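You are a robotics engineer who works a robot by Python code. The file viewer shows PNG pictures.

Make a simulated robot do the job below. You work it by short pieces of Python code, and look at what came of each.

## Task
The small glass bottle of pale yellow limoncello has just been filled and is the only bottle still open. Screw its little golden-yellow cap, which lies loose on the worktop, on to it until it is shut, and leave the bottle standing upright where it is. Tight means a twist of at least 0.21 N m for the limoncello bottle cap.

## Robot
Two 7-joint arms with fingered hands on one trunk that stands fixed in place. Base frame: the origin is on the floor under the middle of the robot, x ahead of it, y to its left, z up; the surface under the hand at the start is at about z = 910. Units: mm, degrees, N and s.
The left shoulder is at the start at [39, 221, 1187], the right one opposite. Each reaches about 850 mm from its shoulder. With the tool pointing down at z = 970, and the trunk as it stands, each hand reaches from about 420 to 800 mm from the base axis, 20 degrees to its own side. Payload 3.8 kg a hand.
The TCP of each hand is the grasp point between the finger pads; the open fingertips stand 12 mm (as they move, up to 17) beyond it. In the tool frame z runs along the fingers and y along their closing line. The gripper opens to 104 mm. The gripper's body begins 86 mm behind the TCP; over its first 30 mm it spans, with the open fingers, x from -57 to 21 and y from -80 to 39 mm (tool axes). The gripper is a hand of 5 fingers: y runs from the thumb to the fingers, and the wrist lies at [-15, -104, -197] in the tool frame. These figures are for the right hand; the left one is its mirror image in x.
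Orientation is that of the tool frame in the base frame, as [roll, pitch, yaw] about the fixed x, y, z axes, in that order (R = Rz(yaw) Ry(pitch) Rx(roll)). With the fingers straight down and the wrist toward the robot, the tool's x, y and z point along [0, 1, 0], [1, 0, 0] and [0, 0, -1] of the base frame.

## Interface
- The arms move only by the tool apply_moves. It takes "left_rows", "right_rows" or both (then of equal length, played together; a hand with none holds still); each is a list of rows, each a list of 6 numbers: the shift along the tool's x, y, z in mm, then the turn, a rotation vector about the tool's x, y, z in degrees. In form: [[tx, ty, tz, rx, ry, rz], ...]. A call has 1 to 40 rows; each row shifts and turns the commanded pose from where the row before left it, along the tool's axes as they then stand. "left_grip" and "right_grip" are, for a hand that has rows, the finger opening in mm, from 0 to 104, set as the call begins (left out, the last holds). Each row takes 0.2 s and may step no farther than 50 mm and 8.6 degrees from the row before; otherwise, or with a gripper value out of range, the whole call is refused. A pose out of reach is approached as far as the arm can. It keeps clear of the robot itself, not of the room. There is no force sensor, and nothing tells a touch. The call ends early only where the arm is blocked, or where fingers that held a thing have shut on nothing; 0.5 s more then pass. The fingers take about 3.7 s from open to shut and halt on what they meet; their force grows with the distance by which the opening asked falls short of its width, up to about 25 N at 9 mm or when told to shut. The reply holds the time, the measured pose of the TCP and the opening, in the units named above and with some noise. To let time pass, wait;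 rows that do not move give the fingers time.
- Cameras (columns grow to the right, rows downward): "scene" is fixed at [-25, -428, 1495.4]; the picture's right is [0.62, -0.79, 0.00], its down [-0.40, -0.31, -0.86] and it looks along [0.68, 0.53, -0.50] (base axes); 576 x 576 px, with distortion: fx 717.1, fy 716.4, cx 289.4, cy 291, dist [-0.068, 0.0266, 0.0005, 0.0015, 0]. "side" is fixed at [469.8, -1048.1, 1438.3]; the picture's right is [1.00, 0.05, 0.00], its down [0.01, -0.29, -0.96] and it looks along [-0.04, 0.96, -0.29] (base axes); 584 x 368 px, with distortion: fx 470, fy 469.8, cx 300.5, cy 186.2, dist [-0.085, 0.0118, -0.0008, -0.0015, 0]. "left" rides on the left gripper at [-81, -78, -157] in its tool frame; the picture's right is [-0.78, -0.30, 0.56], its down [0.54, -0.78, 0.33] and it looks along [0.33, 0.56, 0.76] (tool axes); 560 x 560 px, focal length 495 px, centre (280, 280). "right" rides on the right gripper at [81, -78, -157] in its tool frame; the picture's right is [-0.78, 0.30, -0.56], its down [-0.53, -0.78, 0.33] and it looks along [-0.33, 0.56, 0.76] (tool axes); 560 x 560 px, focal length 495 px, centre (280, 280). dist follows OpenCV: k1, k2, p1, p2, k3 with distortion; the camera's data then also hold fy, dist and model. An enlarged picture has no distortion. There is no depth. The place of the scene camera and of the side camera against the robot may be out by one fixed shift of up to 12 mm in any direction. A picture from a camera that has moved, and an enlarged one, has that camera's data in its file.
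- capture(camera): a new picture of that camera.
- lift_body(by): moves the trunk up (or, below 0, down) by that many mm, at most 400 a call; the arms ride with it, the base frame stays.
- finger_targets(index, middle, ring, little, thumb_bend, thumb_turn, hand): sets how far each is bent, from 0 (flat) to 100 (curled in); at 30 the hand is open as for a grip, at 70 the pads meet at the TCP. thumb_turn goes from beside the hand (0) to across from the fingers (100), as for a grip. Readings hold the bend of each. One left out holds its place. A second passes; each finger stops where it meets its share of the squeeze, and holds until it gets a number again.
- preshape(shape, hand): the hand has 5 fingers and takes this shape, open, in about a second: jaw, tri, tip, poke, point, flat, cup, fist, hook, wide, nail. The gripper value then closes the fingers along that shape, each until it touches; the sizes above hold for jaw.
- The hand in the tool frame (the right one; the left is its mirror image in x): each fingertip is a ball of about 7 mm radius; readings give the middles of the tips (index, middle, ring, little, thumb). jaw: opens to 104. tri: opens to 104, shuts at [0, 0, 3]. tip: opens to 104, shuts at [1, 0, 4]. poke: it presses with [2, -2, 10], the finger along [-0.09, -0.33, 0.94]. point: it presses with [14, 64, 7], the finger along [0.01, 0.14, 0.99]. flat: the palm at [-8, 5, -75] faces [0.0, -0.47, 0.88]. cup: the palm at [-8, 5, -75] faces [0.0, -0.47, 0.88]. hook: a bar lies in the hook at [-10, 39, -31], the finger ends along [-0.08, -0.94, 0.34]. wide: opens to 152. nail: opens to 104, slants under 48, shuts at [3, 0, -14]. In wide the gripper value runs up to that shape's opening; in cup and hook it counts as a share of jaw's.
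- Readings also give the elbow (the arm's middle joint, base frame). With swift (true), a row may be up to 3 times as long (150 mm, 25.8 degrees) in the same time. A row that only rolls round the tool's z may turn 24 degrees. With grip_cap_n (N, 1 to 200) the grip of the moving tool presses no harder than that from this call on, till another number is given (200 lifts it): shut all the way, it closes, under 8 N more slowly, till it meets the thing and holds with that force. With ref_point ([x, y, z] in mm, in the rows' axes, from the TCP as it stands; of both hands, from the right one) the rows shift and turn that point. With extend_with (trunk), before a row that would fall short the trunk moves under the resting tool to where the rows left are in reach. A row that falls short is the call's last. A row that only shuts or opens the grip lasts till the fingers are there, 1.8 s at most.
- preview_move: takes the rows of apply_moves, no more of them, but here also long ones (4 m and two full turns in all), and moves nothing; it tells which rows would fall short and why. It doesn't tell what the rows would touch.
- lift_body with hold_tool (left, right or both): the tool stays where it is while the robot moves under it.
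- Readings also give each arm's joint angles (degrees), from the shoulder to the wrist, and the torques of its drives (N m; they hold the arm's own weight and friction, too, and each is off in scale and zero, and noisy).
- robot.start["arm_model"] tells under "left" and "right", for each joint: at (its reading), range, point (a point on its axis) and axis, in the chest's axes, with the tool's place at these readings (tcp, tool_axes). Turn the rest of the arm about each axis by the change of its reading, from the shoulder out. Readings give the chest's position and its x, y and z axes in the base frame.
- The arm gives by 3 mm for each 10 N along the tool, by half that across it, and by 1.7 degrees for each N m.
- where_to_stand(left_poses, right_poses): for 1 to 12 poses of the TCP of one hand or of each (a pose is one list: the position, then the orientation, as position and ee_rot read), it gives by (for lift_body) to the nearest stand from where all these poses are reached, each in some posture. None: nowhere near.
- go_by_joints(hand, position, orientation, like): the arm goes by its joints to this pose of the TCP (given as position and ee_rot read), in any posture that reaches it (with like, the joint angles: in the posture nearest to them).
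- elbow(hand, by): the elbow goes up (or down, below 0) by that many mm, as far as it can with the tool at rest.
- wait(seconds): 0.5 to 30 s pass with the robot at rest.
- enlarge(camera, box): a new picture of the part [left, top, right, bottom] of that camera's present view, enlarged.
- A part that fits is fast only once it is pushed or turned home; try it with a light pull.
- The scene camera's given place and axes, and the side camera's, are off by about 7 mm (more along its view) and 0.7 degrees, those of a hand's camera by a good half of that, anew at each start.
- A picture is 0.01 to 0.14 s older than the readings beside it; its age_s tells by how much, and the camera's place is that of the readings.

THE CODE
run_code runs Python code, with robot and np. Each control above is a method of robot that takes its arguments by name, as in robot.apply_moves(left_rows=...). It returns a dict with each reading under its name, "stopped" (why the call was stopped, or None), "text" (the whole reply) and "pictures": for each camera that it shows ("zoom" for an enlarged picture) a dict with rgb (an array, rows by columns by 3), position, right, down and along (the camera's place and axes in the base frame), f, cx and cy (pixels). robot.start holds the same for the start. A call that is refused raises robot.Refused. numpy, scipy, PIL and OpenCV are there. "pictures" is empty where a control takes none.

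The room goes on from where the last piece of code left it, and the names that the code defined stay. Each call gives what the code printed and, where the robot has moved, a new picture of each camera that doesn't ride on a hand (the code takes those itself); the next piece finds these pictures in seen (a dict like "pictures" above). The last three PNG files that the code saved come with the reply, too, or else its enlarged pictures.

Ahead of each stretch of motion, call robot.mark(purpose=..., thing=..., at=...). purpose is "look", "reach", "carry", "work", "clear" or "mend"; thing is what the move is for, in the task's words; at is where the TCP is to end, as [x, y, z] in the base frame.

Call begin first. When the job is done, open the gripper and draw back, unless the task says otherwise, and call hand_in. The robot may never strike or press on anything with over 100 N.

Request:
begin()

```text
The code runs in /workdir/runs/start0.
clock: 0.0
left_position: [446.4, 123.7, 1190.0]
left_ee_rot: [180.0, 0.0, 90.0]
left_gripper_width: 103.5
left_shape: jaw
left_bend: [30.0, 30.0, 30.0, 30.0, 30.0, 97.0]
left_fingertips: [[-6.0, 57.9, 3.2], [10.4, 59.2, 4.0], [28.1, 60.8, 0.2], [43.0, 56.8, -19.3], [0.2, -59.1, 1.9]]
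left_joint angles: [89.3, 38.8, -45.7, 117.7, 65.1, -115.2, 60.2]
left_joint torques: [13.53, 0.26, 7.2, -0.94, -0.69, 0.41, 0.16]
left_elbow: [280.6, 388.1, 1180.0]
right_position: [402.9, -245.9, 1259.0]
right_ee_rot: [-180.0, 0.0, 90.0]
right_gripper_width: 103.5
right_shape: jaw
right_bend: [30.0, 30.0, 30.0, 30.0, 30.0, 97.0]
right_fingertips: [[6.2, 58.6, 2.7], [-11.0, 59.0, 4.4], [-27.8, 58.6, -0.1], [-43.4, 56.8, -18.5], [0.3, -59.0, 1.8]]
right_joint angles: [10.4, 123.6, 33.4, 116.8, -66.0, 74.7, -137.9]
right_joint torques: [5.83, 6.97, 4.45, -4.56, -0.51, -0.59, 0.0]
right_elbow: [51.6, -453.3, 1365.2]
trunk travel left (down, up): [-262.0, 194.0]
chest position: [-1.6, -0.2, 1189.9]
chest axes: [[0.995, -0.0002, -0.1003], [0.0002, 1.0, 0.0], [0.1003, 0.0, 0.995]]
at 0 s; pictures: scene, side
```

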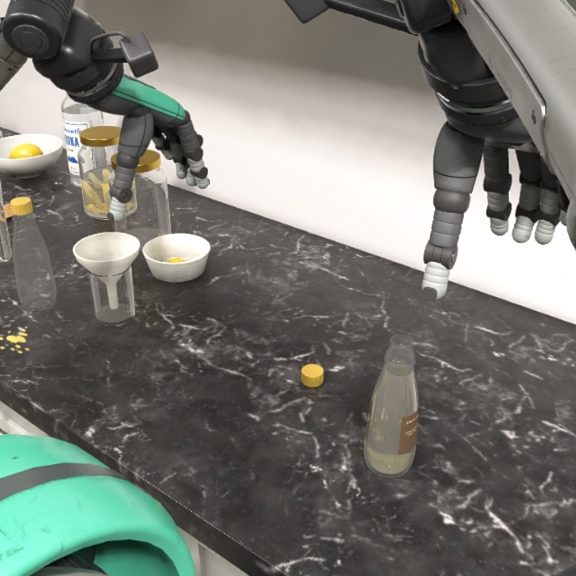

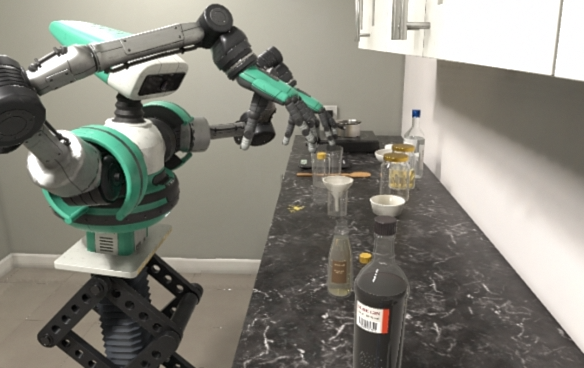

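```python
import json
from PIL import Image
s=robot.start
print(s.keys())
print(json.dumps(s['arm_model'],default=lambda o:o.tolist() if hasattr(o,'tolist') else str(o)))
for k,p in s['pictures'].items():
    print(k,{a:b for a,b in p.items() if a!='rgb'})
z1=robot.enlarge(camera='scene',box=[280,320,450,490])
z2=robot.enlarge(camera='side',box=[300,210,400,310])
for z in (z1,z2):
    print({a:b for a,b in z['pictures']['zoom'].items() if a!='rgb'}, z['pictures']['zoom']['rgb'].shape)
```

```text
dict_keys(['stopped', 'text', 'clock', 'left_position', 'left_ee_rot', 'left_gripper_width', 'left_shape', 'left_bend', 'left_fingertips', 'left_joint angles', 'left_joint torques', 'left_elbow', 'right_position', 'right_ee_rot', 'right_gripper_width', 'right_shape', 'right_bend', 'right_fingertips', 'right_joint angles', 'right_joint torques', 'right_elbow', 'trunk travel left (down, up)', 'chest position', 'chest axes', 'pictures', 'arm_model'])
{"left": {"at": [89.31, 38.82, -45.68, 117.71, 65.07, -115.17, 60.15], "range": [[-66.0, 170.0], [-23.0, 147.0], [-147.0, 147.0], [2.0, 144.0], [-164.0, 164.0], [-115.0, 115.0], [-172.0, 172.0]], "point": [[39.7, 152.1, 0.2], [39.7, 221.1, 0.2], [108.0, 276.1, -0.6], [280.8, 387.7, 18.1], [311.8, 314.1, 92.2], [321.2, 139.0, 230.1], [358.6, 139.0, 189.7]], "axis": [[0.0, -1.0, 0.0], [0.0118, 0.0, 0.9999], [-0.779, -0.6269, 0.0092], [0.4295, -0.5444, -0.7205], [-0.042, 0.785, -0.6181], [-0.637, -0.4977, -0.5887], [-0.6788, 0.0001, 0.7343]], "slides": [false, false, false, false, false, false, false], "tcp": [444.9, 124.0, 44.3], "tool_axes": [[0.0001, 1.0, 0.0], [0.995, -0.0001, 0.1002], [0.1002, -0.0001, -0.995]]}, "right": {"at": [10.44, 123.61, 33.39, 116.81, -66.03, 74.71, -137.86], "range": [[-66.0, 170.0], [-23.0, 147.0], [-147.0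, 147.0], [2.0, 144.0], [-164.0, 164.0], [-115.0, 115.0], [-172.0, 172.0]], "point": [[39.7, -152.0, 0.2], [39.7, -221.1, 0.2], [31.0, -294.0, 47.9], [32.3, -455.3, 177.0], [113.3, -405.2, 230.1], [270.3, -260.8, 295.2], [307.7, -260.8, 254.8]], "axis": [[0.0, -1.0, 0.0], [-0.9834, 0.0, -0.1813], [-0.1004, -0.8328, 0.5444], [-0.6673, 0.4622, 0.5841], [0.704, 0.6475, 0.2919], [-0.4934, 0.7414, -0.4548], [0.6784, 0.0008, -0.7347]], "slides": [false, false, false, false, false, false, false], "tcp": [393.9, -245.6, 109.3], "tool_axes": [[-0.0007, 1.0, 0.0005], [0.995, 0.0006, 0.0997], [0.0997, 0.0006, -0.995]]}}
scene {'position': array([ -25. , -428. , 1495.4]), 'right': array([ 0.6157, -0.788 ,  0.    ]), 'down': array([-0.3976, -0.3107, -0.8633]), 'along': array([ 0.6803,  0.5316, -0.5046]), 'f': 717.1, 'cx': 289.4, 'cy': 291.0, 'fy': 716.4, 'dist': array([-0.068 ,  0.0266,  0.0005,  0.0015,  0.    ]), 'model': 'radial', 'age_s': 0.07}
right {'position': array([ 326.2, -165.5, 1417.2]), 'right': array([ 0.2972, -0.7761,  0.5562]), 'down': array([-0.7763, -0.5356, -0.3325]), 'along': array([ 0.5559, -0.3329, -0.7616]), 'f': 495.3, 'cx': 280.0, 'cy': 280.0, 'age_s': 0.031}
left {'position': array([ 369. ,   43.1, 1347.2]), 'right': array([-0.2965, -0.776 , -0.5567]), 'down': array([-0.7768,  0.5351, -0.332 ]), 'along': array([ 0.5555,  0.3339, -0.7615]), 'f': 495.3, 'cx': 280.0, 'cy': 280.0, 'age_s': 0.04}
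side {'position': array([  469.8, -1048.1,  1438.3]), 'right': array([0.999 , 0.0457, 0.    ]), 'down': array([ 0.0131, -0.2871, -0.9578]), 'along': array([-0.0437,  0.9568, -0.2874]), 'f': 470.0, 'cx': 300.5, 'cy': 186.2, 'fy': 469.8, 'dist': array([-0.085 ,  0.0118, -0.0008, -0.0015,  0.    ]), 'model': 'radial', 'age_s': 0.102}
{'position': array([ -25. , -428. , 1495.4]), 'right': array([ 0.6157, -0.788 ,  0.    ]), 'down': array([-0.3976, -0.3107, -0.8633]), 'along': array([ 0.6803,  0.5316, -0.5046]), 'f': 2407.2, 'cx': 32.5, 'cy': -97.5, 'age_s': 0.07} (576, 576, 3)
{'position': array([  469.8, -1048.1,  1438.3]), 'right': array([0.999 , 0.0457, 0.    ]), 'down': array([ 0.0131, -0.2871, -0.9578]), 'along': array([-0.0437,  0.9568, -0.2874]), 'f': 1724.4, 'cx': 108.2, 'cy': -87.5, 'age_s': 0.102} (372, 584, 3)
at 0 s; pictures: 002_zoom.png, 003_zoom.png
```

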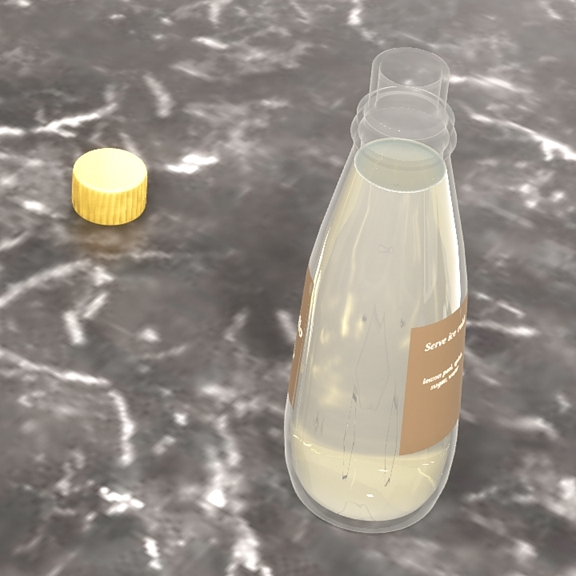

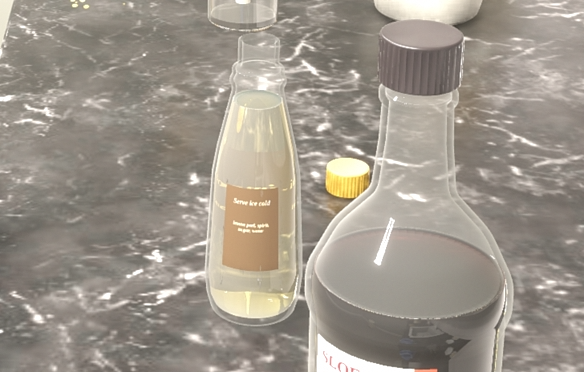

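```python
import cv2
from scipy.spatial.transform import Rotation as Rot
def ray(p,u,v):
    if 'dist' in p and p['dist'] is not None:
        K=np.array([[p['f'],0,p['cx']],[0,p.get('fy',p['f']),p['cy']],[0,0,1]])
        x,y=cv2.undistortPoints(np.array([[[u,v]]],float),K,np.array(p['dist']))[0,0]
    else:
        x=(u-p['cx'])/p['f'];y=(v-p['cy'])/p.get('fy',p['f'])
    d=np.array(p['along'])+x*np.array(p['right'])+y*np.array(p['down'])
    return np.array(p['position'],float),d/np.linalg.norm(d)
def onz(p,u,v,z):
    o,d=ray(p,u,v);return o+d*(z-o[2])/d[2]
def tri(*rs):
    A=np.zeros((3,3));b=np.zeros(3)
    for o,d in rs:
        M=np.eye(3)-np.outer(d,d);A+=M;b+=M@o
    x=np.linalg.solve(A,b)
    return x,[round(float(np.linalg.norm(np.cross(x-o,d))),1) for o,d in rs]
def proj(p,X):
    X=np.atleast_2d(X)-np.array(p['position'])
    c=np.stack([X@p['right'],X@p['down'],X@p['along']],1)
    if 'dist' in p and p['dist'] is not None:
        K=np.array([[p['f'],0,p['cx']],[0,p.get('fy',p['f']),p['cy']],[0,0,1]])
        return cv2.projectPoints(c,np.zeros(3),np.zeros(3),K,np.array(p['dist']))[0][:,0]
    return np.stack([p['cx']+p['f']*c[:,0]/c[:,2],p['cy']+p['f']*c[:,1]/c[:,2]],1)
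np.set_printoptions(precision=1,suppress=True,linewidth=150)
Z1=z1['pictures']['zoom'];Z2=z2['pictures']['zoom']
print('mouth',tri(ray(Z1,410,68),ray(Z2,260,39)))
print('captop',tri(ray(Z1,109.5,171),ray(Z2,347.5,165)))
print('base',tri(ray(Z1,366,478),ray(Z2,253,305)))
for c in ('left','right'):
    r=robot.capture(camera=c)
    Image.fromarray(r['pictures'][c]['rgb']).save(c+'.png')
    globals()['P'+c]=r['pictures'][c]
Image.fromarray(s['pictures']['side']['rgb']).resize((1168,736)).save('side.png')
```

```text
mouth (array([ 511.8, -151. , 1094.5]), [2.5, 2.5])
captop (array([579.2,   6.6, 945.6]), [3.2, 3.2])
base (array([ 512. , -149. ,  928.8]), [2.1, 2.1])
at 0 s; pictures: left.png, right.png, side.png
```

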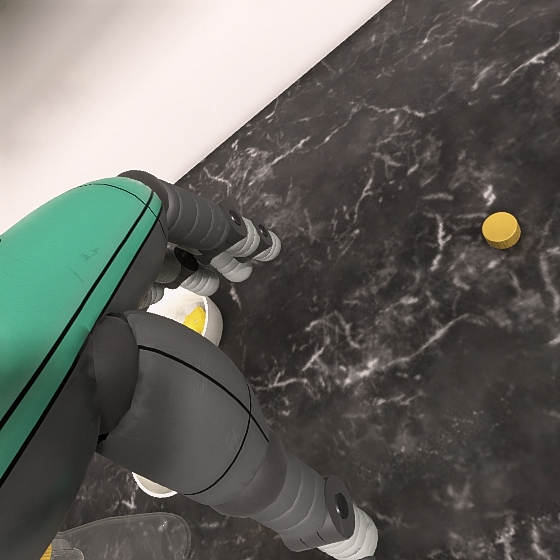

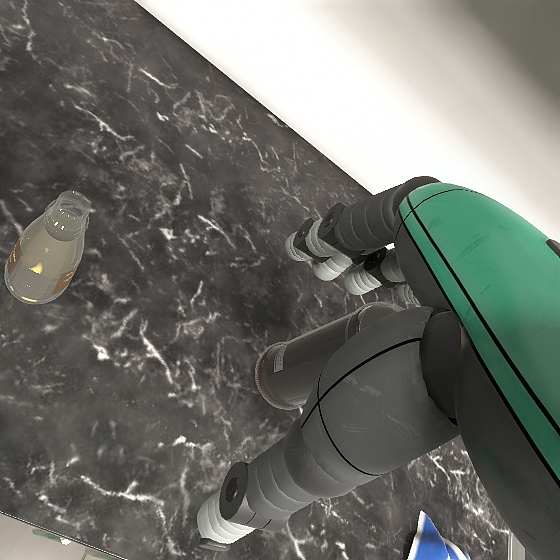

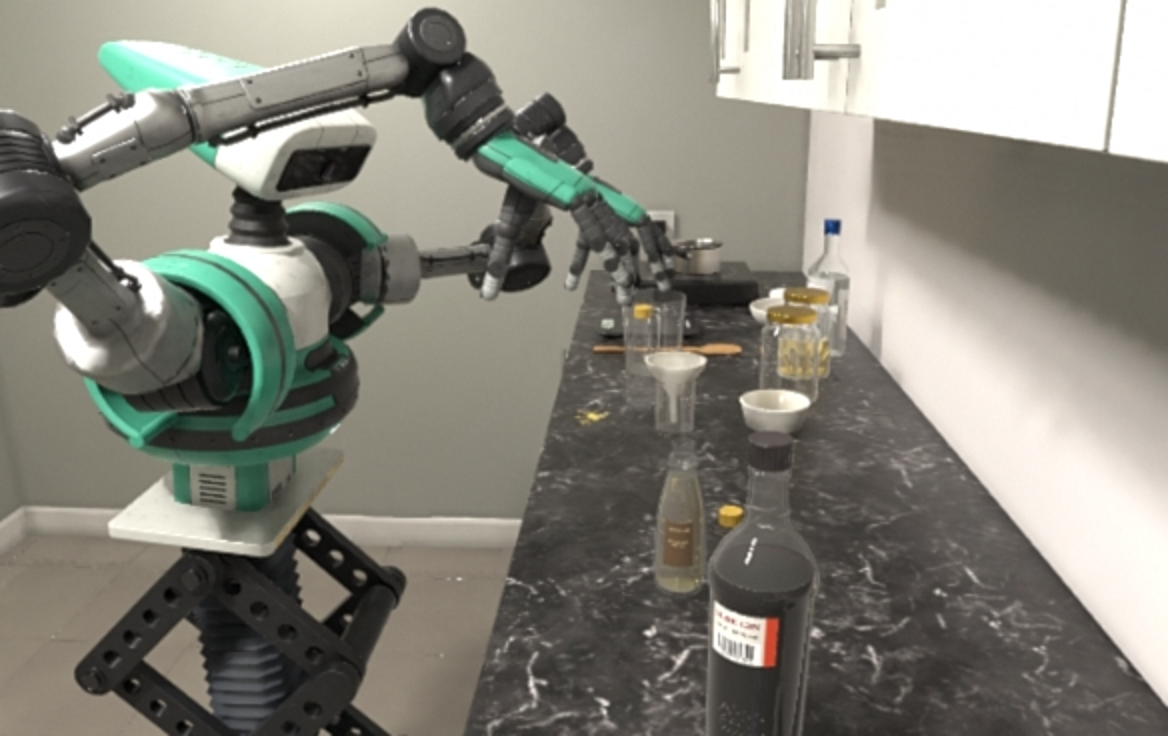

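```python
def zoom(c,box,name=None):
    p=robot.enlarge(camera=c,box=[int(round(b)) for b in box])['pictures']['zoom']
    if name: Image.fromarray(p['rgb']).save(name)
    return p
ZL=zoom('left',[455,185,548,278],'a.png')
ZR=zoom('right',[0,180,130,310],'b.png')
ZS=zoom('scene',[352,315,448,411],'c.png')
```

```text
at 0 s; pictures: a.png, b.png, c.png
```

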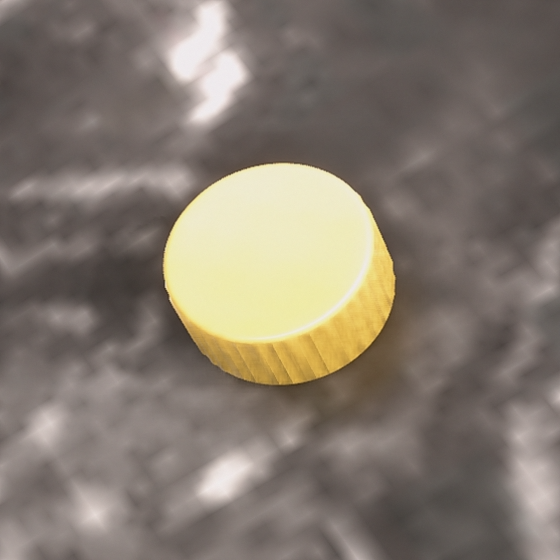

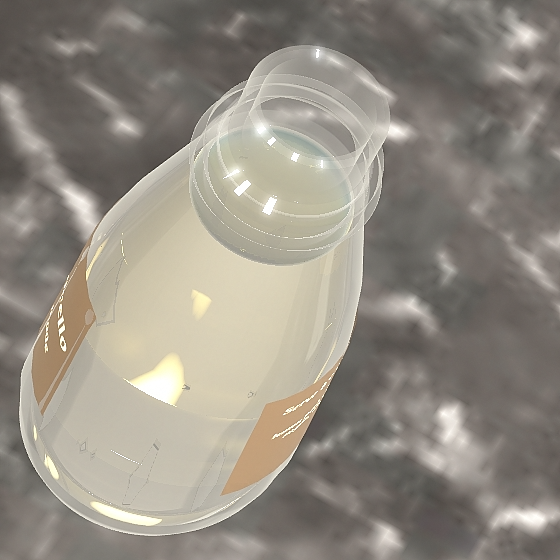

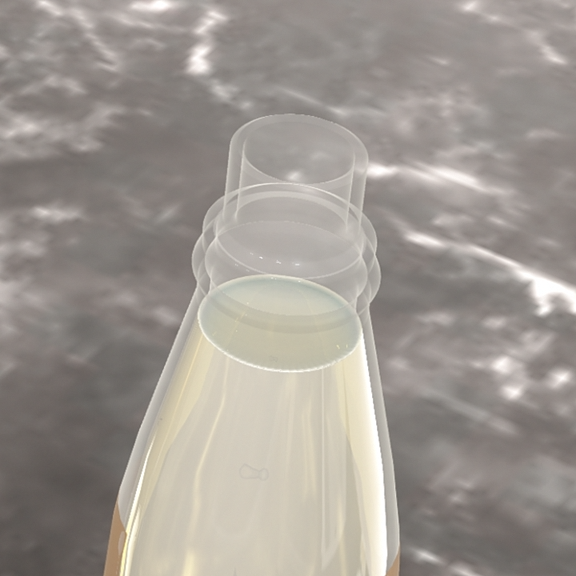

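```python
rm=[ray(ZS,299,150),ray(Z2,260,39),ray(ZR,319,104)]
print('mouth',tri(*rm),tri(rm[0],rm[2]),tri(rm[1],rm[2]))
rc=[ray(Z1,109.5,171),ray(Z2,347.5,165),ray(ZL,269,252)]
print('cap',tri(*rc),tri(rc[0],rc[2]),tri(rc[1],rc[2]))
for z in (925,930,935,940): print(z,onz(ZL,269,252,z),onz(Z1,109.5,171,z),onz(Z2,347.5,165,z))
def size(p,X,px): return px*((np.array(X)-p['position'])@p['along'])/p['f']
print('cap dia',size(Z1,[575,0,935],75),size(Z2,[575,0,935],44), 'h',size(Z2,[575,0,935],26))
print('neck',size(ZS,[510,-150,1085],139),size(Z2,[510,-150,1085],42),'body',size(Z2,[510,-150,950],95),size(Z1,[510,-150,950],172))
S=s['pictures']['side']
print('gin cap top', onz(S,385,220,1210), tri(ray(S,382,365),ray(Pright,290,372)))
print(onz(Pright,285,375,915))
ZA=zoom('side',[220,60,380,170],'a.png')
ZB=zoom('scene',[400,160,576,336],'b.png')
ZC=zoom('scene',[90,120,230,260],'c.png')
```

```text
mouth (array([ 514.7, -144.8, 1092.3]), [5.7, 2.6, 4.3]) (array([ 525.9, -141.5, 1079.3]), [2.5, 2.5]) (array([ 514.3, -141. , 1093.7]), [1.1, 1.1])
cap (array([581.2,  12.4, 942.1]), [4.8, 3.5, 2.6]) (array([586.3,  13.5, 933.4]), [1.6, 1.6]) (array([580.6,  15.1, 944.1]), [1.2, 1.2])
925 [589.2  13.7 925. ] [597.4  19.8 925. ] [586.1  57.5 925. ]
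930 [586.6  14.1 930. ] [591.9  15.9 930. ] [584.9  46.7 930. ]
935 [584.   14.4 935. ] [586.5  11.9 935. ] [583.8  35.9 935. ]
940 [581.4  14.8 940. ] [581.   8. 940.] [582.7  25.2 940. ]
cap dia 28.616732303090732 29.16169301786128 h 17.23190951055439
neck 23.375867129889578 23.35972971468336 body 54.974983878450466 56.22969096045199
gin cap top [ 557.9 -443.6 1210. ] (array([ 568.1, -421.4,  953.7]), [3.2, 3.2])
[ 577.4 -437.2  915. ]
at 0 s; pictures: a.png, b.png, c.png
```

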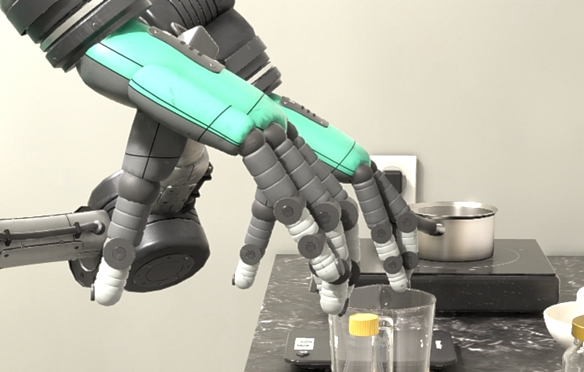

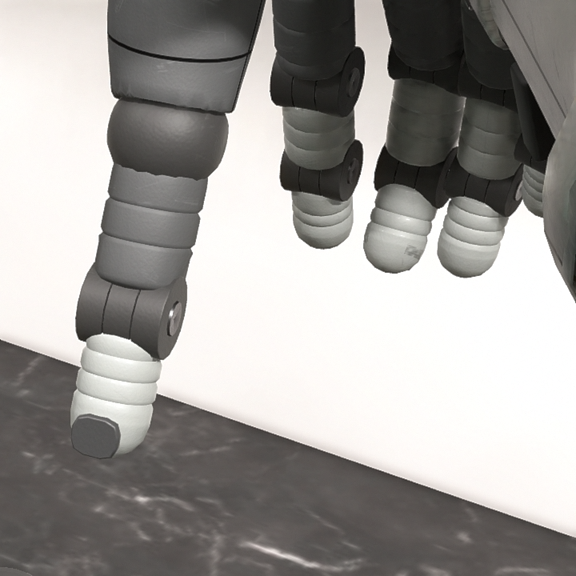

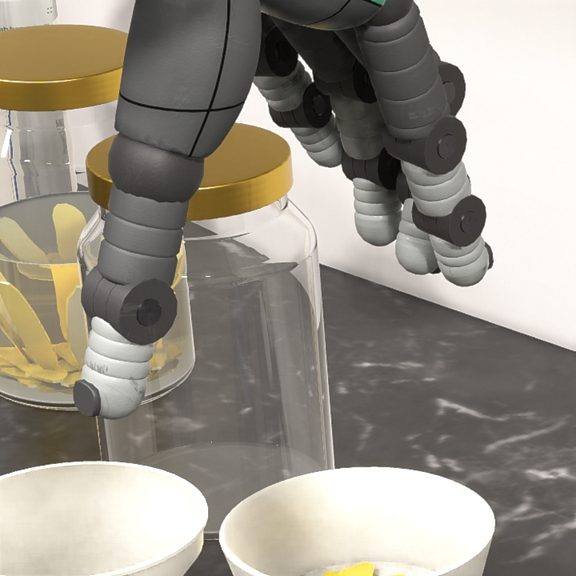

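```python
def Rm(e): return Rot.from_euler('xyz',e,degrees=True).as_matrix()
def pose(r,h): return np.array(r[h+'_position'],float),Rm(r[h+'_ee_rot'])
def tips(r,h):
    p,R=pose(r,h);return p+np.array(r[h+'_fingertips'])@R.T
for n,Z in (('A',ZA),('B',ZB),('C',ZC)):
    for h in ('left','right'):
        print(n,h,proj(Z,tips(s,h)).round(0).tolist())
print(proj(Pleft,tips(s,'left')),proj(Pright,tips(s,'right')))
# ortho-rectified views of worktop
def ortho(p,z,x0=350,x1=950,y0=-500,y1=400,res=1):
    xs=np.arange(x0,x1,res);ys=np.arange(y0,y1,res)
    X,Y=np.meshgrid(xs,ys[::-1]);P=np.stack([X.ravel(),Y.ravel(),np.full(X.size,z)],1).astype(float)
    uv=proj(p,P).astype(np.float32)
    return cv2.remap(p['rgb'],uv[:,0].reshape(X.shape),uv[:,1].reshape(X.shape),cv2.INTER_LINEAR)
Sc=s['pictures']['scene']
O=[ortho(p,912) for p in (Sc,S,Pleft,Pright)]
Image.fromarray(np.hstack(O)).save('a.png')
```

```text
A left [[410.0, 302.0], [411.0, 299.0], [412.0, 289.0], [407.0, 261.0], [255.0, 297.0]]
A right [[348.0, 316.0], [348.0, 327.0], [347.0, 325.0], [343.0, 296.0], [123.0, 315.0]]
B left [[-655.0, 103.0], [-685.0, 93.0], [-718.0, 70.0], [-760.0, 12.0], [-930.0, 206.0]]
B right [[276.0, 238.0], [344.0, 263.0], [415.0, 266.0], [494.0, 214.0], [55.0, 440.0]]
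C left [[441.0, 292.0], [403.0, 279.0], [361.0, 250.0], [308.0, 177.0], [95.0, 422.0]]
C right [[1613.0, 462.0], [1699.0, 494.0], [1789.0, 497.0], [1888.0, 431.0], [1335.0, 716.0]]
[[260.6 253.4]
 [233.8 271.6]
 [199.8 286.5]
 [147.8 297.2]
 [344.  536.1]] [[298.5 253.7]
 [324.9 275. ]
 [357.5 291.7]
 [409.6 300.4]
 [212.5 537.6]]
at 0 s; pictures: none, as the robot has not moved
```

View /workdir/runs/start0/a.png

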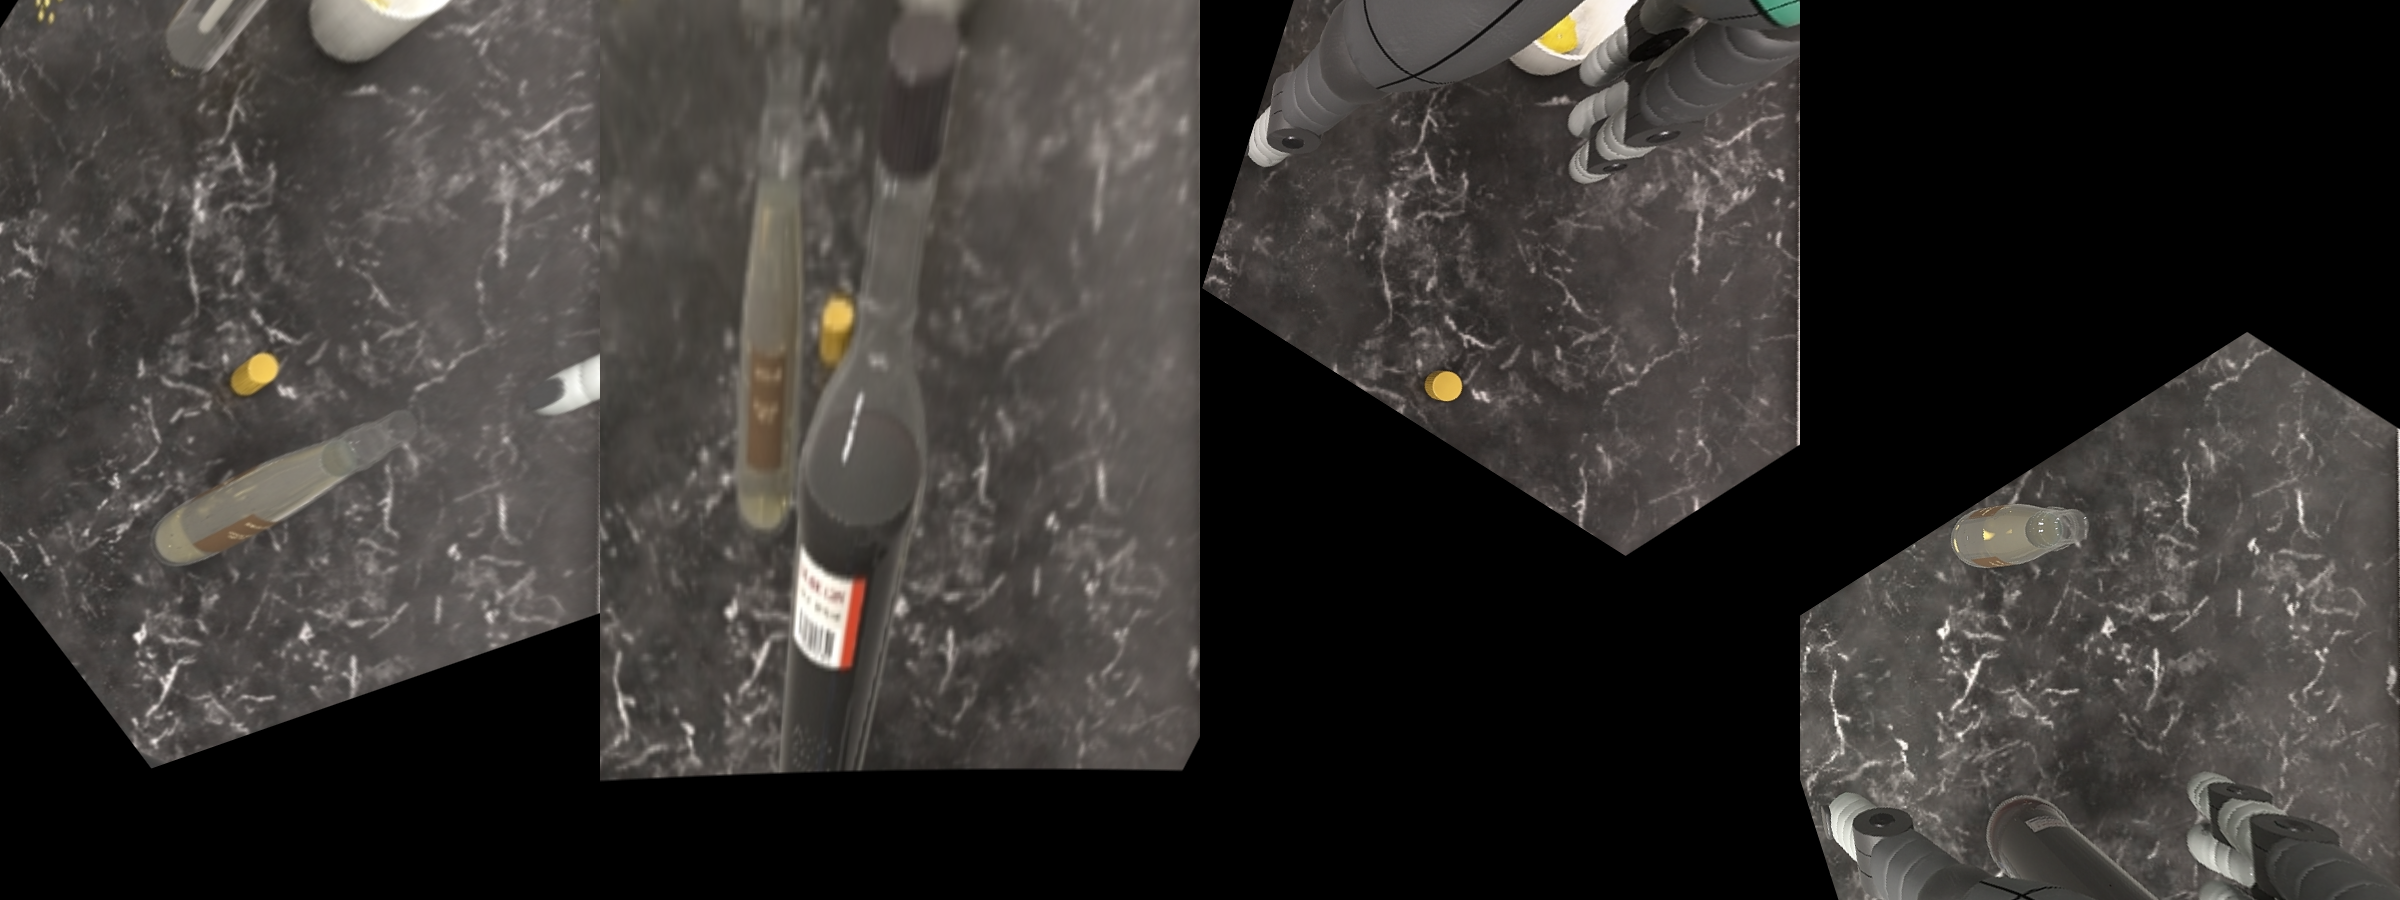

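```python
ZLf=zoom('left',[170,190,310,330]);ZLt=zoom('left',[280,440,400,560])
ZRf=zoom('right',[260,190,400,330]);ZRt=zoom('right',[160,440,280,560])
def mark_img(p,pts,col=(255,0,0),rad=None):
    im=p['rgb'].copy()
    for X in pts:
        u,v=proj(p,X)[0]
        if abs(u)<5000 and abs(v)<5000:
            cv2.drawMarker(im,(int(u),int(v)),col,cv2.MARKER_CROSS,10,1)
            if rad: cv2.circle(im,(int(u),int(v)),int(rad*p['f']/((X-p['position'])@p['along'])),col,1)
    return im
Image.fromarray(np.vstack([np.hstack([mark_img(Z,tips(s,'left'),rad=7) for Z in (ZLf,ZLt)]),np.hstack([mark_img(Z,tips(s,'right'),rad=7) for Z in (ZRf,ZRt)])])).save('tips.png')
ZSd=zoom('side',[240,210,480,361]); ZSc1=zoom('scene',[100,250,400,550]); ZSc2=zoom('scene',[276,276,576,576])
```

```text
at 0 s; pictures: tips.png
```

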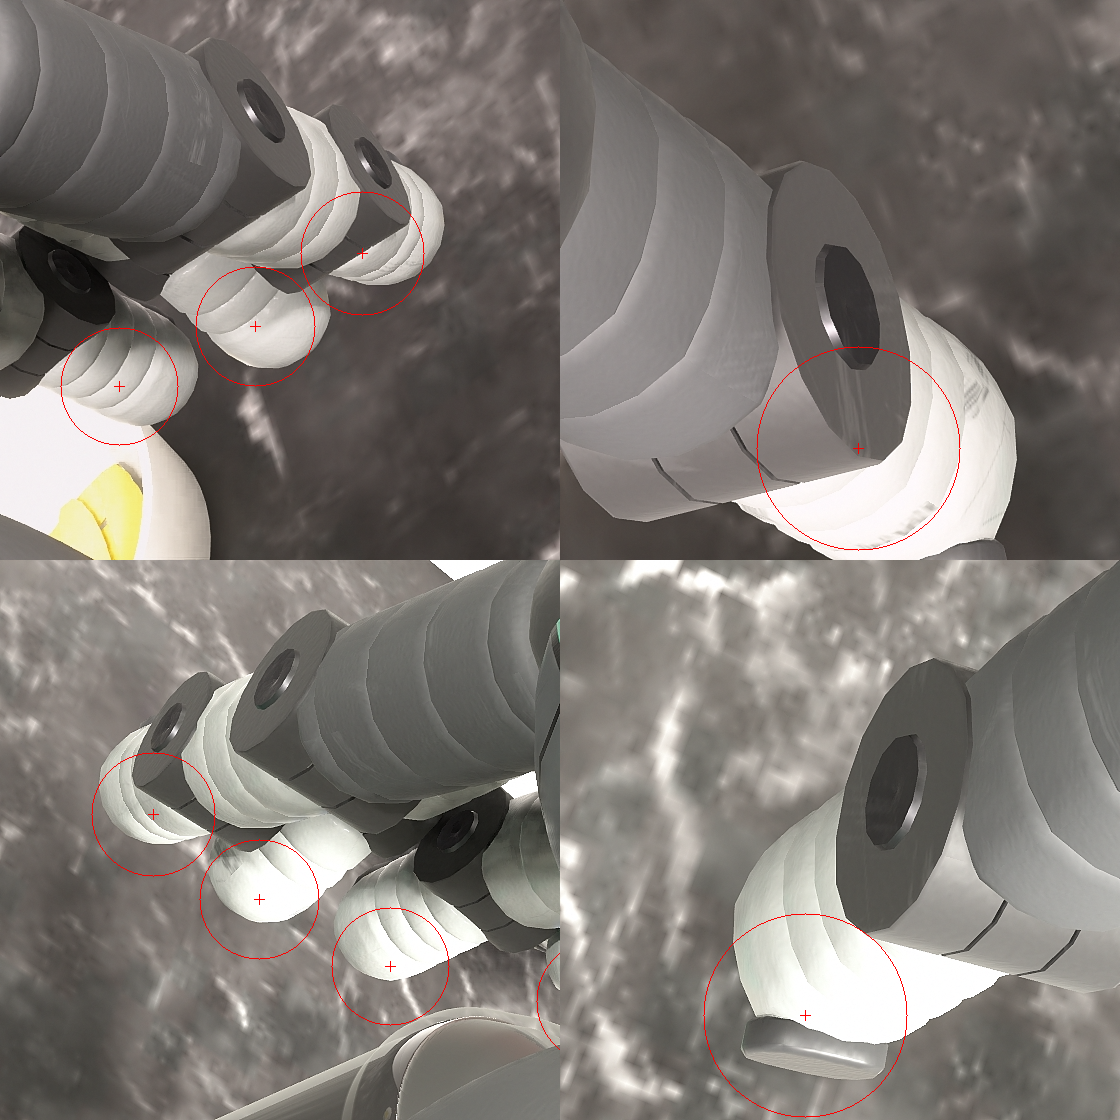

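```python
from scipy.optimize import least_squares
def gray(im):
    g=cv2.cvtColor(im,cv2.COLOR_RGB2GRAY).astype(np.float32)
    return cv2.GaussianBlur(g,(0,0),1.2)-cv2.GaussianBlur(g,(0,0),8)
def matches(pa,pb,z=912,W=24,Sr=45,thr=0.72,step=30,ca=None,cb=None):
    qa=ca or pa;qb=cb or pb
    A=ortho(qa,z);B=ortho(qb,z);ga,gb=gray(A),gray(B)
    va=cv2.erode((A.sum(2)>0).astype(np.uint8),np.ones((15,15)));vb=cv2.erode((B.sum(2)>0).astype(np.uint8),np.ones((15,15)))
    out=[]
    for r in range(W+Sr,900-W-Sr,step):
        for c in range(W+20,600-W-20,step):
            if not va[r-W:r+W+1,c-W:c+W+1].all(): continue
            T=ga[r-W:r+W+1,c-W:c+W+1]
            if T.std()<3 or np.median(A[r-W:r+W+1,c-W:c+W+1])>165: continue
            c0=max(0,c-W-Sr);r0=r-W-Sr
            m=cv2.matchTemplate(gb[r0:r+W+Sr+1,c0:c+W+Sr+1],T,cv2.TM_CCOEFF_NORMED)
            _,mx,_,(j,i)=cv2.minMaxLoc(m)
            if mx<thr or i in(0,m.shape[0]-1) or j in (0,m.shape[1]-1): continue
            di=0.5*(m[i-1,j]-m[i+1,j])/(m[i-1,j]-2*mx+m[i+1,j]);dj=0.5*(m[i,j-1]-m[i,j+1])/(m[i,j-1]-2*mx+m[i,j+1])
            rb=r0+i+W;cb_=c0+j+W
            if not vb[rb-W:rb+W+1,cb_-W:cb_+W+1].all(): continue
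            Xa=np.array([350+c,399-r,z],float);Xb=np.array([350+cb_+dj,399-rb-di,z],float)
            out.append((Xa,Xb))
    if len(out)<6: return []
    a=np.array([o[0][:2] for o in out]);b=np.array([o[1][:2] for o in out])
    H,inl=cv2.findHomography(a,b,cv2.RANSAC,1.2)
    return [(proj(qa,o[0])[0],proj(qb,o[1])[0]) for o,k in zip(out,inl.ravel()) if k]
M=[]
for (na,pa),(nb,pb) in [(('scene',Sc),('left',Pleft)),(('scene',Sc),('right',Pright)),(('side',ZSd),('right',Pright)),(('side',ZSd),('left',Pleft)),(('side',ZSd),('scene',Sc)),(('left',Pleft),('right',Pright))]:
    m=matches(pa,pb);print(na,nb,len(m))
    M+=[(na,pa,a,nb,pb,b) for a,b in m]
nom=np.array([[6,59,3],[-11,59,4],[-28,60,0],[-43,57,-19],[0,-59.5,2]],float)
def ntips(r,h):
    p,R=pose(r,h);t=nom*([-1,1,1] if h=='left' else 1)
    t=(t+np.array(r[h+'_fingertips']))/2
    return p+t@R.T
TL,TR=ntips(s,'left'),ntips(s,'right')
K=[('scene',ZB,(323,220),TR[0]),('scene',ZB,(393,244),TR[1]),('scene',ZB,(467,247),TR[2]),('scene',ZB,(111,421),TR[4]),
('scene',ZC,(464,263),TL[0]),('scene',ZC,(421,252),TL[1]),('scene',ZC,(377,224),TL[2]),('scene',ZC,(324,148),TL[3]),('scene',ZC,(114,392),TL[4]),
('side',ZA,(108,292),TR[4]),('side',ZA,(244,279),TL[4]),('side',ZA,(333,302),TR[2]),('side',ZA,(398,283),TL[0]),
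('left',ZLf,(381,224),TL[0]),('left',ZLf,(270,309),TL[1]),('left',ZLf,(139,368),TL[2]),('left',ZLt,(350,455),TL[4]),
('right',ZRf,(162,224),TR[0]),('right',ZRf,(268,303),TR[1]),('right',ZRf,(392,362),TR[2]),('right',ZRt,(283,372),TR[4])]
F=[[('scene',ZS,(299,150)),('side',Z2,(260,39)),('right',ZR,(319,104))],[('scene',Z1,(109.5,171)),('side',Z2,(347.5,165)),('left',ZL,(269,252))]]
names=['scene','side','left','right']
def corr(n,p,x=None):
    x=XC if x is None else x
    i=names.index(n);d=x[6*i:6*i+6]
    C=np.stack([p['right'],p['down'],p['along']],1)
    q=dict(p);q['position']=np.array(p['position'])+C@d[:3]
    C2=C@Rot.from_rotvec(np.radians(d[3:])).as_matrix()
    q['right'],q['down'],q['along']=C2.T
    return q
def pre(n,p,uv):
    C=np.stack([p['right'],p['down'],p['along']],1);o,d=ray(p,*uv)
    return names.index(n),C,o,np.linalg.solve(C,d)
def pack(L): return [np.array(a) for a in zip(*L)]
def rays(P,x):
    i,C,o,d=P;D=x[:24].reshape(4,6);Rr=Rot.from_rotvec(np.radians(D[:,3:])).as_matrix()
    return o+np.einsum('nij,nj->ni',C,D[i,:3]),np.einsum('nij,njk,nk->ni',C,Rr[i],d)
def solve():
    PA=pack([pre(*m[:3]) for m in M]);PB=pack([pre(*m[3:]) for m in M]);PK=pack([pre(*k[:3]) for k in K]);XK=np.array([k[3] for k in K])
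    PF=[pack([pre(*o) for o in f]) for f in F]
    def res(x,verbose=False):
        z=x[24]
        oa,da=rays(PA,x);ob,db=rays(PB,x)
        r1=((oa+da*((z-oa[:,2])/da[:,2])[:,None])-(ob+db*((z-ob[:,2])/db[:,2])[:,None]))[:,:2]
        o,d=rays(PK,x);r2=np.cross(XK-o,d)
        r3=[]
        for P in PF:
            o,d=rays(P,x);X,e=tri(*zip(o,d));r3.append(np.cross(X-o,d).ravel())
            if verbose: print(X,e)
        if verbose: print('plane rms',r1.std(0)*10,'(x0.1) tips',np.linalg.norm(r2,axis=1))
        sg=np.array([9,9,12,.6,.6,.6]*2+[3,3,4,.35,.35,.35]*2)
        return np.concatenate([r1.ravel()/1.2,r2.ravel()/0.8,np.concatenate(r3)/0.4,x[:24]/sg,[(z-910)/8]])
    x0=np.zeros(25);x0[24]=912
    sol=least_squares(res,x0,loss='soft_l1');res(sol.x,True)
    cov=np.linalg.inv(sol.jac.T@sol.jac)
    print(sol.x[:24].reshape(4,6),sol.x[24],'+-',cov[24,24]**.5)
    return sol.x
XC=solve()
```

```text
scene left 127
scene right 76
side right 70
side left 77
side scene 156
left right 12
[ 520.7 -138.9 1078.6] [0.2, 0.5, 0.3]
[589.6  18.7 927. ] [0.9, 1.1, 0.4]
plane rms [2.1 2.4] (x0.1) tips [0.5 0.6 0.8 0.5 0.6 0.6 0.9 0.8 1.2 0.3 1.1 0.7 0.4 0.5 0.6 0.1 0.1 0.4 0.6 0.4 0.6]
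[[-12.9   5.   11.8   0.    0.5  -0.7]
 [  3.1   7.    4.3  -0.3   0.3   0.2]
 [ -2.9   2.    4.7  -0.1   0.   -0.3]
 [ -0.9   2.9  -6.2  -0.3   0.    0.5]] 910.4335084958632 +- 0.8157312729423629
at 0 s; pictures: none, as the robot has not moved
```

```python
def circ(c,r,n=90,R=None):
    t=np.linspace(0,2*np.pi,n);L=np.stack([r*np.cos(t),r*np.sin(t),0*t],1)
    return np.array(c)+(L if R is None else L@R.T)
def draw(p,curves,col=(255,0,0),im=None):
    im=p['rgb'].copy() if im is None else im
    for c in curves:
        cv2.polylines(im,[(proj(p,c)*16).astype(np.int32)],False,col,1,cv2.LINE_AA,4)
    return im
B=np.array([520.7,-138.9]);CP=np.array([589.6,18.7])
# vertical-plane rectified picture of the bottle
def elev(p,c,z0,z1,w=40,res=4):
    d=np.array([*c,0])-np.array([*p['position'][:2],0]);d/=np.linalg.norm(d);e=np.array([d[1],-d[0],0])
    a=np.arange(-w,w,1/res);zs=np.arange(z1,z0,-1/res);A,Zz=np.meshgrid(a,zs)
    P=np.array([*c,0])+A.reshape(-1,1)*e+Zz.reshape(-1,1)*np.array([0,0,1.])
    uv=proj(p,P).astype(np.float32)
    return cv2.remap(p['rgb'],uv[:,0].reshape(A.shape),uv[:,1].reshape(A.shape),cv2.INTER_CUBIC)
E=np.hstack([elev(corr('side',Z2),B,890,1090),elev(corr('scene',Z1),B,890,1090)])
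for z in range(900,1090,20):
    cv2.putText(E,str(z),(0,(1090-z)*4),0,0.4,(255,0,0));cv2.line(E,(0,(1090-z)*4),(30,(1090-z)*4),(255,0,0))
Image.fromarray(E).save('prof.png')
cc=[circ([*CP,927],14.7),circ([*CP,910.4],14.7)]
Zc1=zoom('scene',[288,351,336,399]);Zc2=zoom('side',[340,240,390,272])
Image.fromarray(np.hstack([draw(corr('left',ZL),cc),draw(corr('scene',Zc1),cc)[:560]])).save('cap.png')
Image.fromarray(draw(corr('side',Zc2),cc)).save('cap2.png')
def rel(a,b):
    (p,R),(q,Q)=a,b
    return [*(R.T@(q-p)),*np.degrees(Rot.from_matrix(R.T@Q).as_rotvec())]
def torows(ps): return [[float(v) for v in rel(a,b)] for a,b in zip(ps[:-1],ps[1:])]
def down(p,yaw): return np.array(p,float),Rm([180,0,yaw])
for h,y0 in (('left',90),('right',90)):
  for sg in (1,-1):
    ps=[pose(s,h),down([*CP,1100],y0)]+[down([*B,1082],y0+sg*15*i) for i in range(14)]
    other='right' if h=='left' else 'left'
    po=pose(s,other); oo=[po]+[(po[0]+[0,-200 if h=='left' else 200,-100],po[1])]*15
    print(h,sg,robot.preview_move(**{h+'_rows':torows(ps),other+'_rows':torows(oo)})['text'])
```

```text
left 1 left hand would fall short: row 6, 7, 8, 9, 10, 11, 12, 13, 14, 15 (row 6: joint 2 at its end (1 is at the shoulder); short by 1.0 mm and 8.0 degrees; no clear posture reaches the last pose from here; with extend_with the robot looks for a place from which the rows are in reach)
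left fingertips at the last pose, as now bent (base frame): [[463.0, -148.0, 1079.0], [466.0, -165.0, 1078.0], [470.0, -181.0, 1082.0], [477.0, -195.0, 1101.0], [578.0, -123.0, 1080.0]]
right fingertips at the last pose, as now bent (base frame): [[460.0, -440.0, 1157.0], [461.0, -457.0, 1156.0], [461.0, -474.0, 1160.0], [459.0, -489.0, 1179.0], [343.0, -446.0, 1158.0]]
left -1 left hand would fall short: row 11, 12, 13, 14, 15 (row 11: joint 2 at its end (1 is at the shoulder); short by 0.0 mm and 14.0 degrees; no clear posture reaches the last pose from here; with extend_with the robot looks for a place from which the rows are in reach)
left fingertips at the last pose, as now bent (base frame): [[466.0, -118.0, 1079.0], [461.0, -134.0, 1078.0], [455.0, -150.0, 1082.0], [454.0, -165.0, 1101.0], [578.0, -154.0, 1080.0]]
right fingertips at the last pose, as now bent (base frame): [[460.0, -440.0, 1157.0], [461.0, -457.0, 1156.0], [461.0, -474.0, 1160.0], [459.0, -489.0, 1179.0], [343.0, -446.0, 1158.0]]
right 1 right hand would fall short: row 1, 2, 6, 7, 8, 9, 10, 11, 12, 13, 14, 15 (row 1: joint 2 at its end (1 is at the shoulder); short by 102.0 mm and 0.0 degrees; the last pose is in reach with the trunk moved by 50.0 mm; with extend_with the robot looks for a place from which the rows are in reach)
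left fingertips at the last pose, as now bent (base frame): [[504.0, 318.0, 1087.0], [505.0, 335.0, 1086.0], [506.0, 352.0, 1090.0], [503.0, 367.0, 1109.0], [387.0, 324.0, 1088.0]]
right fingertips at the last pose, as now bent (base frame): [[465.0, -159.0, 1080.0], [460.0, -143.0, 1079.0], [456.0, -127.0, 1083.0], [454.0, -112.0, 1102.0], [577.0, -123.0, 1081.0]]
right -1 right hand would fall short: row 1, 2, 6, 7, 8, 9, 10, 11, 12, 13, 14, 15 (row 1: joint 2 at its end (1 is at the shoulder); short by 102.0 mm and 0.0 degrees; another posture of the arm reaches the last pose; with extend_with the robot looks for a place from which the rows are in reach)
left fingertips at the last pose, as now bent (base frame): [[504.0, 318.0, 1087.0], [505.0, 335.0, 1086.0], [506.0, 352.0, 1090.0], [503.0, 367.0, 1109.0], [387.0, 324.0, 1088.0]]
right fingertips at the last pose, as now bent (base frame): [[462.0, -129.0, 1080.0], [466.0, -113.0, 1079.0], [470.0, -96.0, 1083.0], [476.0, -82.0, 1102.0], [577.0, -154.0, 1081.0]]
at 0 s; pictures: scene, side, prof.png, cap.png, cap2.png
```

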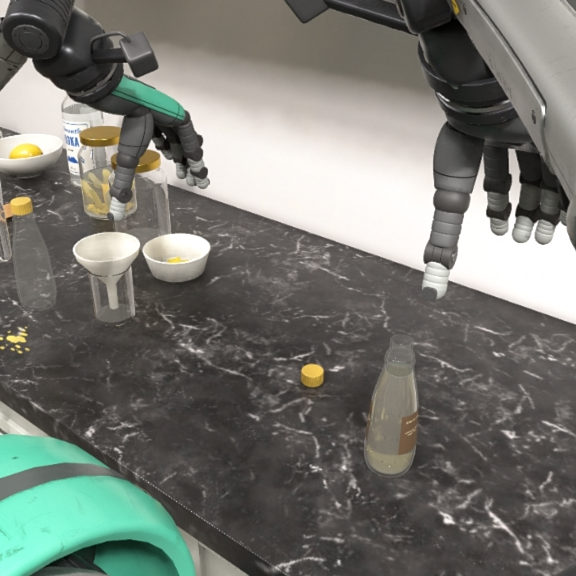

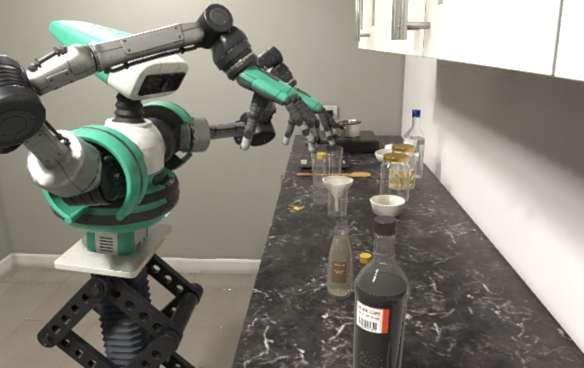

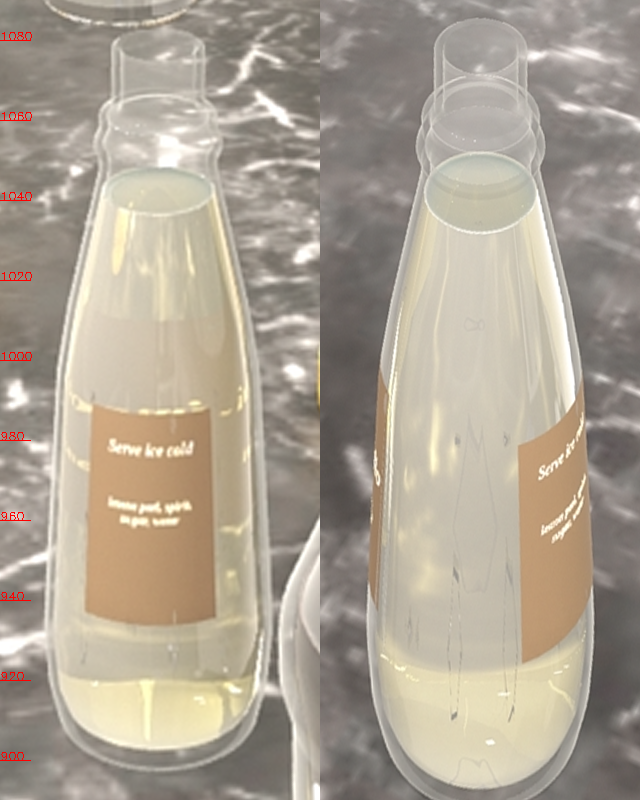

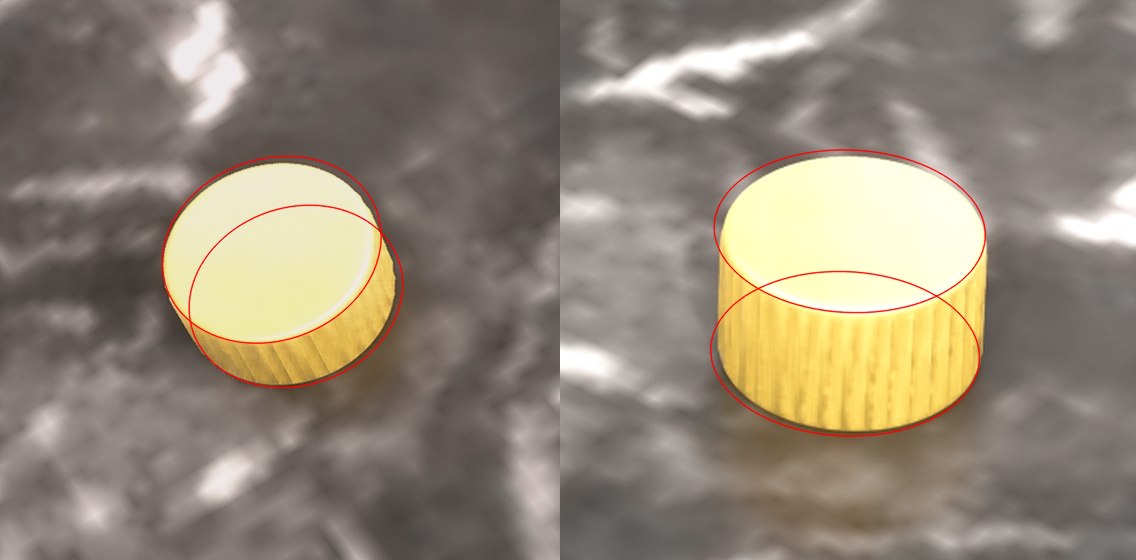

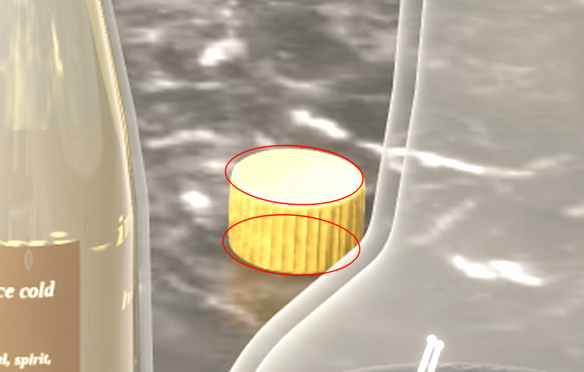

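```python
from scipy.spatial.transform import Slerp
def sideR(psi,th):
    psi,th=np.radians([psi,th])
    z=np.array([np.cos(psi)*np.cos(th),np.sin(psi)*np.cos(th),-np.sin(th)]);y=np.array([np.sin(psi),-np.cos(psi),0])
    return np.stack([np.cross(y,z),y,z],1)
def bez(P,t):
    P=[np.array(p,float) for p in P]
    while len(P)>1: P=[a+(b-a)*t for a,b in zip(P[:-1],P[1:])]
    return P[0]
def ease(t,a=0.25):
    v=1/(1-a)
    return v*t*t/(2*a) if t<a else (1-v*(1-t)**2/(2*a) if t>1-a else v*(t-a/2))
def path(a,b,n,ctrl=(),rot_end=1.0):
    sl=Slerp([0,1],Rot.from_matrix([a[1],b[1]]))
    return [a]+[(bez([a[0],*ctrl,b[0]],ease(i/n)),sl(min(1,ease(min(1,i/n/rot_end)))).as_matrix()) for i in range(1,n+1)]
def stats(rows):
    r=np.array(rows);return len(r),np.linalg.norm(r[:,:3],axis=1).max().round(1),np.linalg.norm(r[:,3:],axis=1).max().round(1)
CMD={h:pose(s,h) for h in ('left','right')}
for psi in (50,60,70):
  for th in (10,15):
    R=sideR(psi,th);zh=np.array([np.cos(np.radians(psi)),np.sin(np.radians(psi)),0])
    g=np.array([*B,982])-6*zh
    ps=path(CMD['right'],(g,R),20,ctrl=[g-110*zh+[0,0,60],g-70*zh+[0,0,8]],rot_end=0.8)
    rows=torows(ps);print(psi,th,stats(rows));print(robot.preview_move(right_rows=rows)['text'])
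```

```text
50 10 (20, np.float64(32.4), np.float64(7.3))
every row is in reach
right fingertips at the last pose, as now bent (base frame): [[563.0, -177.0, 988.0], [563.0, -179.0, 971.0], [558.0, -184.0, 955.0], [543.0, -199.0, 944.0], [472.0, -103.0, 983.0]]
50 15 (20, np.float64(32.4), np.float64(7.0))
every row is in reach
right fingertips at the last pose, as now bent (base frame): [[563.0, -177.0, 988.0], [562.0, -180.0, 971.0], [556.0, -186.0, 956.0], [541.0, -202.0, 946.0], [472.0, -103.0, 983.0]]
60 10 (20, np.float64(32.7), np.float64(7.0))
every row is in reach
right fingertips at the last pose, as now bent (base frame): [[569.0, -169.0, 988.0], [569.0, -171.0, 971.0], [565.0, -177.0, 955.0], [553.0, -195.0, 944.0], [467.0, -113.0, 983.0]]
60 15 (20, np.float64(32.7), np.float64(6.7))
every row is in reach
right fingertips at the last pose, as now bent (base frame): [[569.0, -169.0, 988.0], [568.0, -172.0, 971.0], [564.0, -179.0, 956.0], [551.0, -198.0, 946.0], [466.0, -113.0, 982.0]]
70 10 (20, np.float64(33.3), np.float64(6.8))
every row is in reach
right fingertips at the last pose, as now bent (base frame): [[574.0, -160.0, 988.0], [574.0, -162.0, 971.0], [572.0, -169.0, 955.0], [562.0, -188.0, 944.0], [463.0, -122.0, 983.0]]
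70 15 (20, np.float64(33.3), np.float64(6.4))
every row is in reach
right fingertips at the last pose, as now bent (base frame): [[574.0, -160.0, 988.0], [573.0, -163.0, 971.0], [571.0, -171.0, 956.0], [561.0, -191.0, 946.0], [463.0, -122.0, 982.0]]
at 0 s; pictures: scene, side
```

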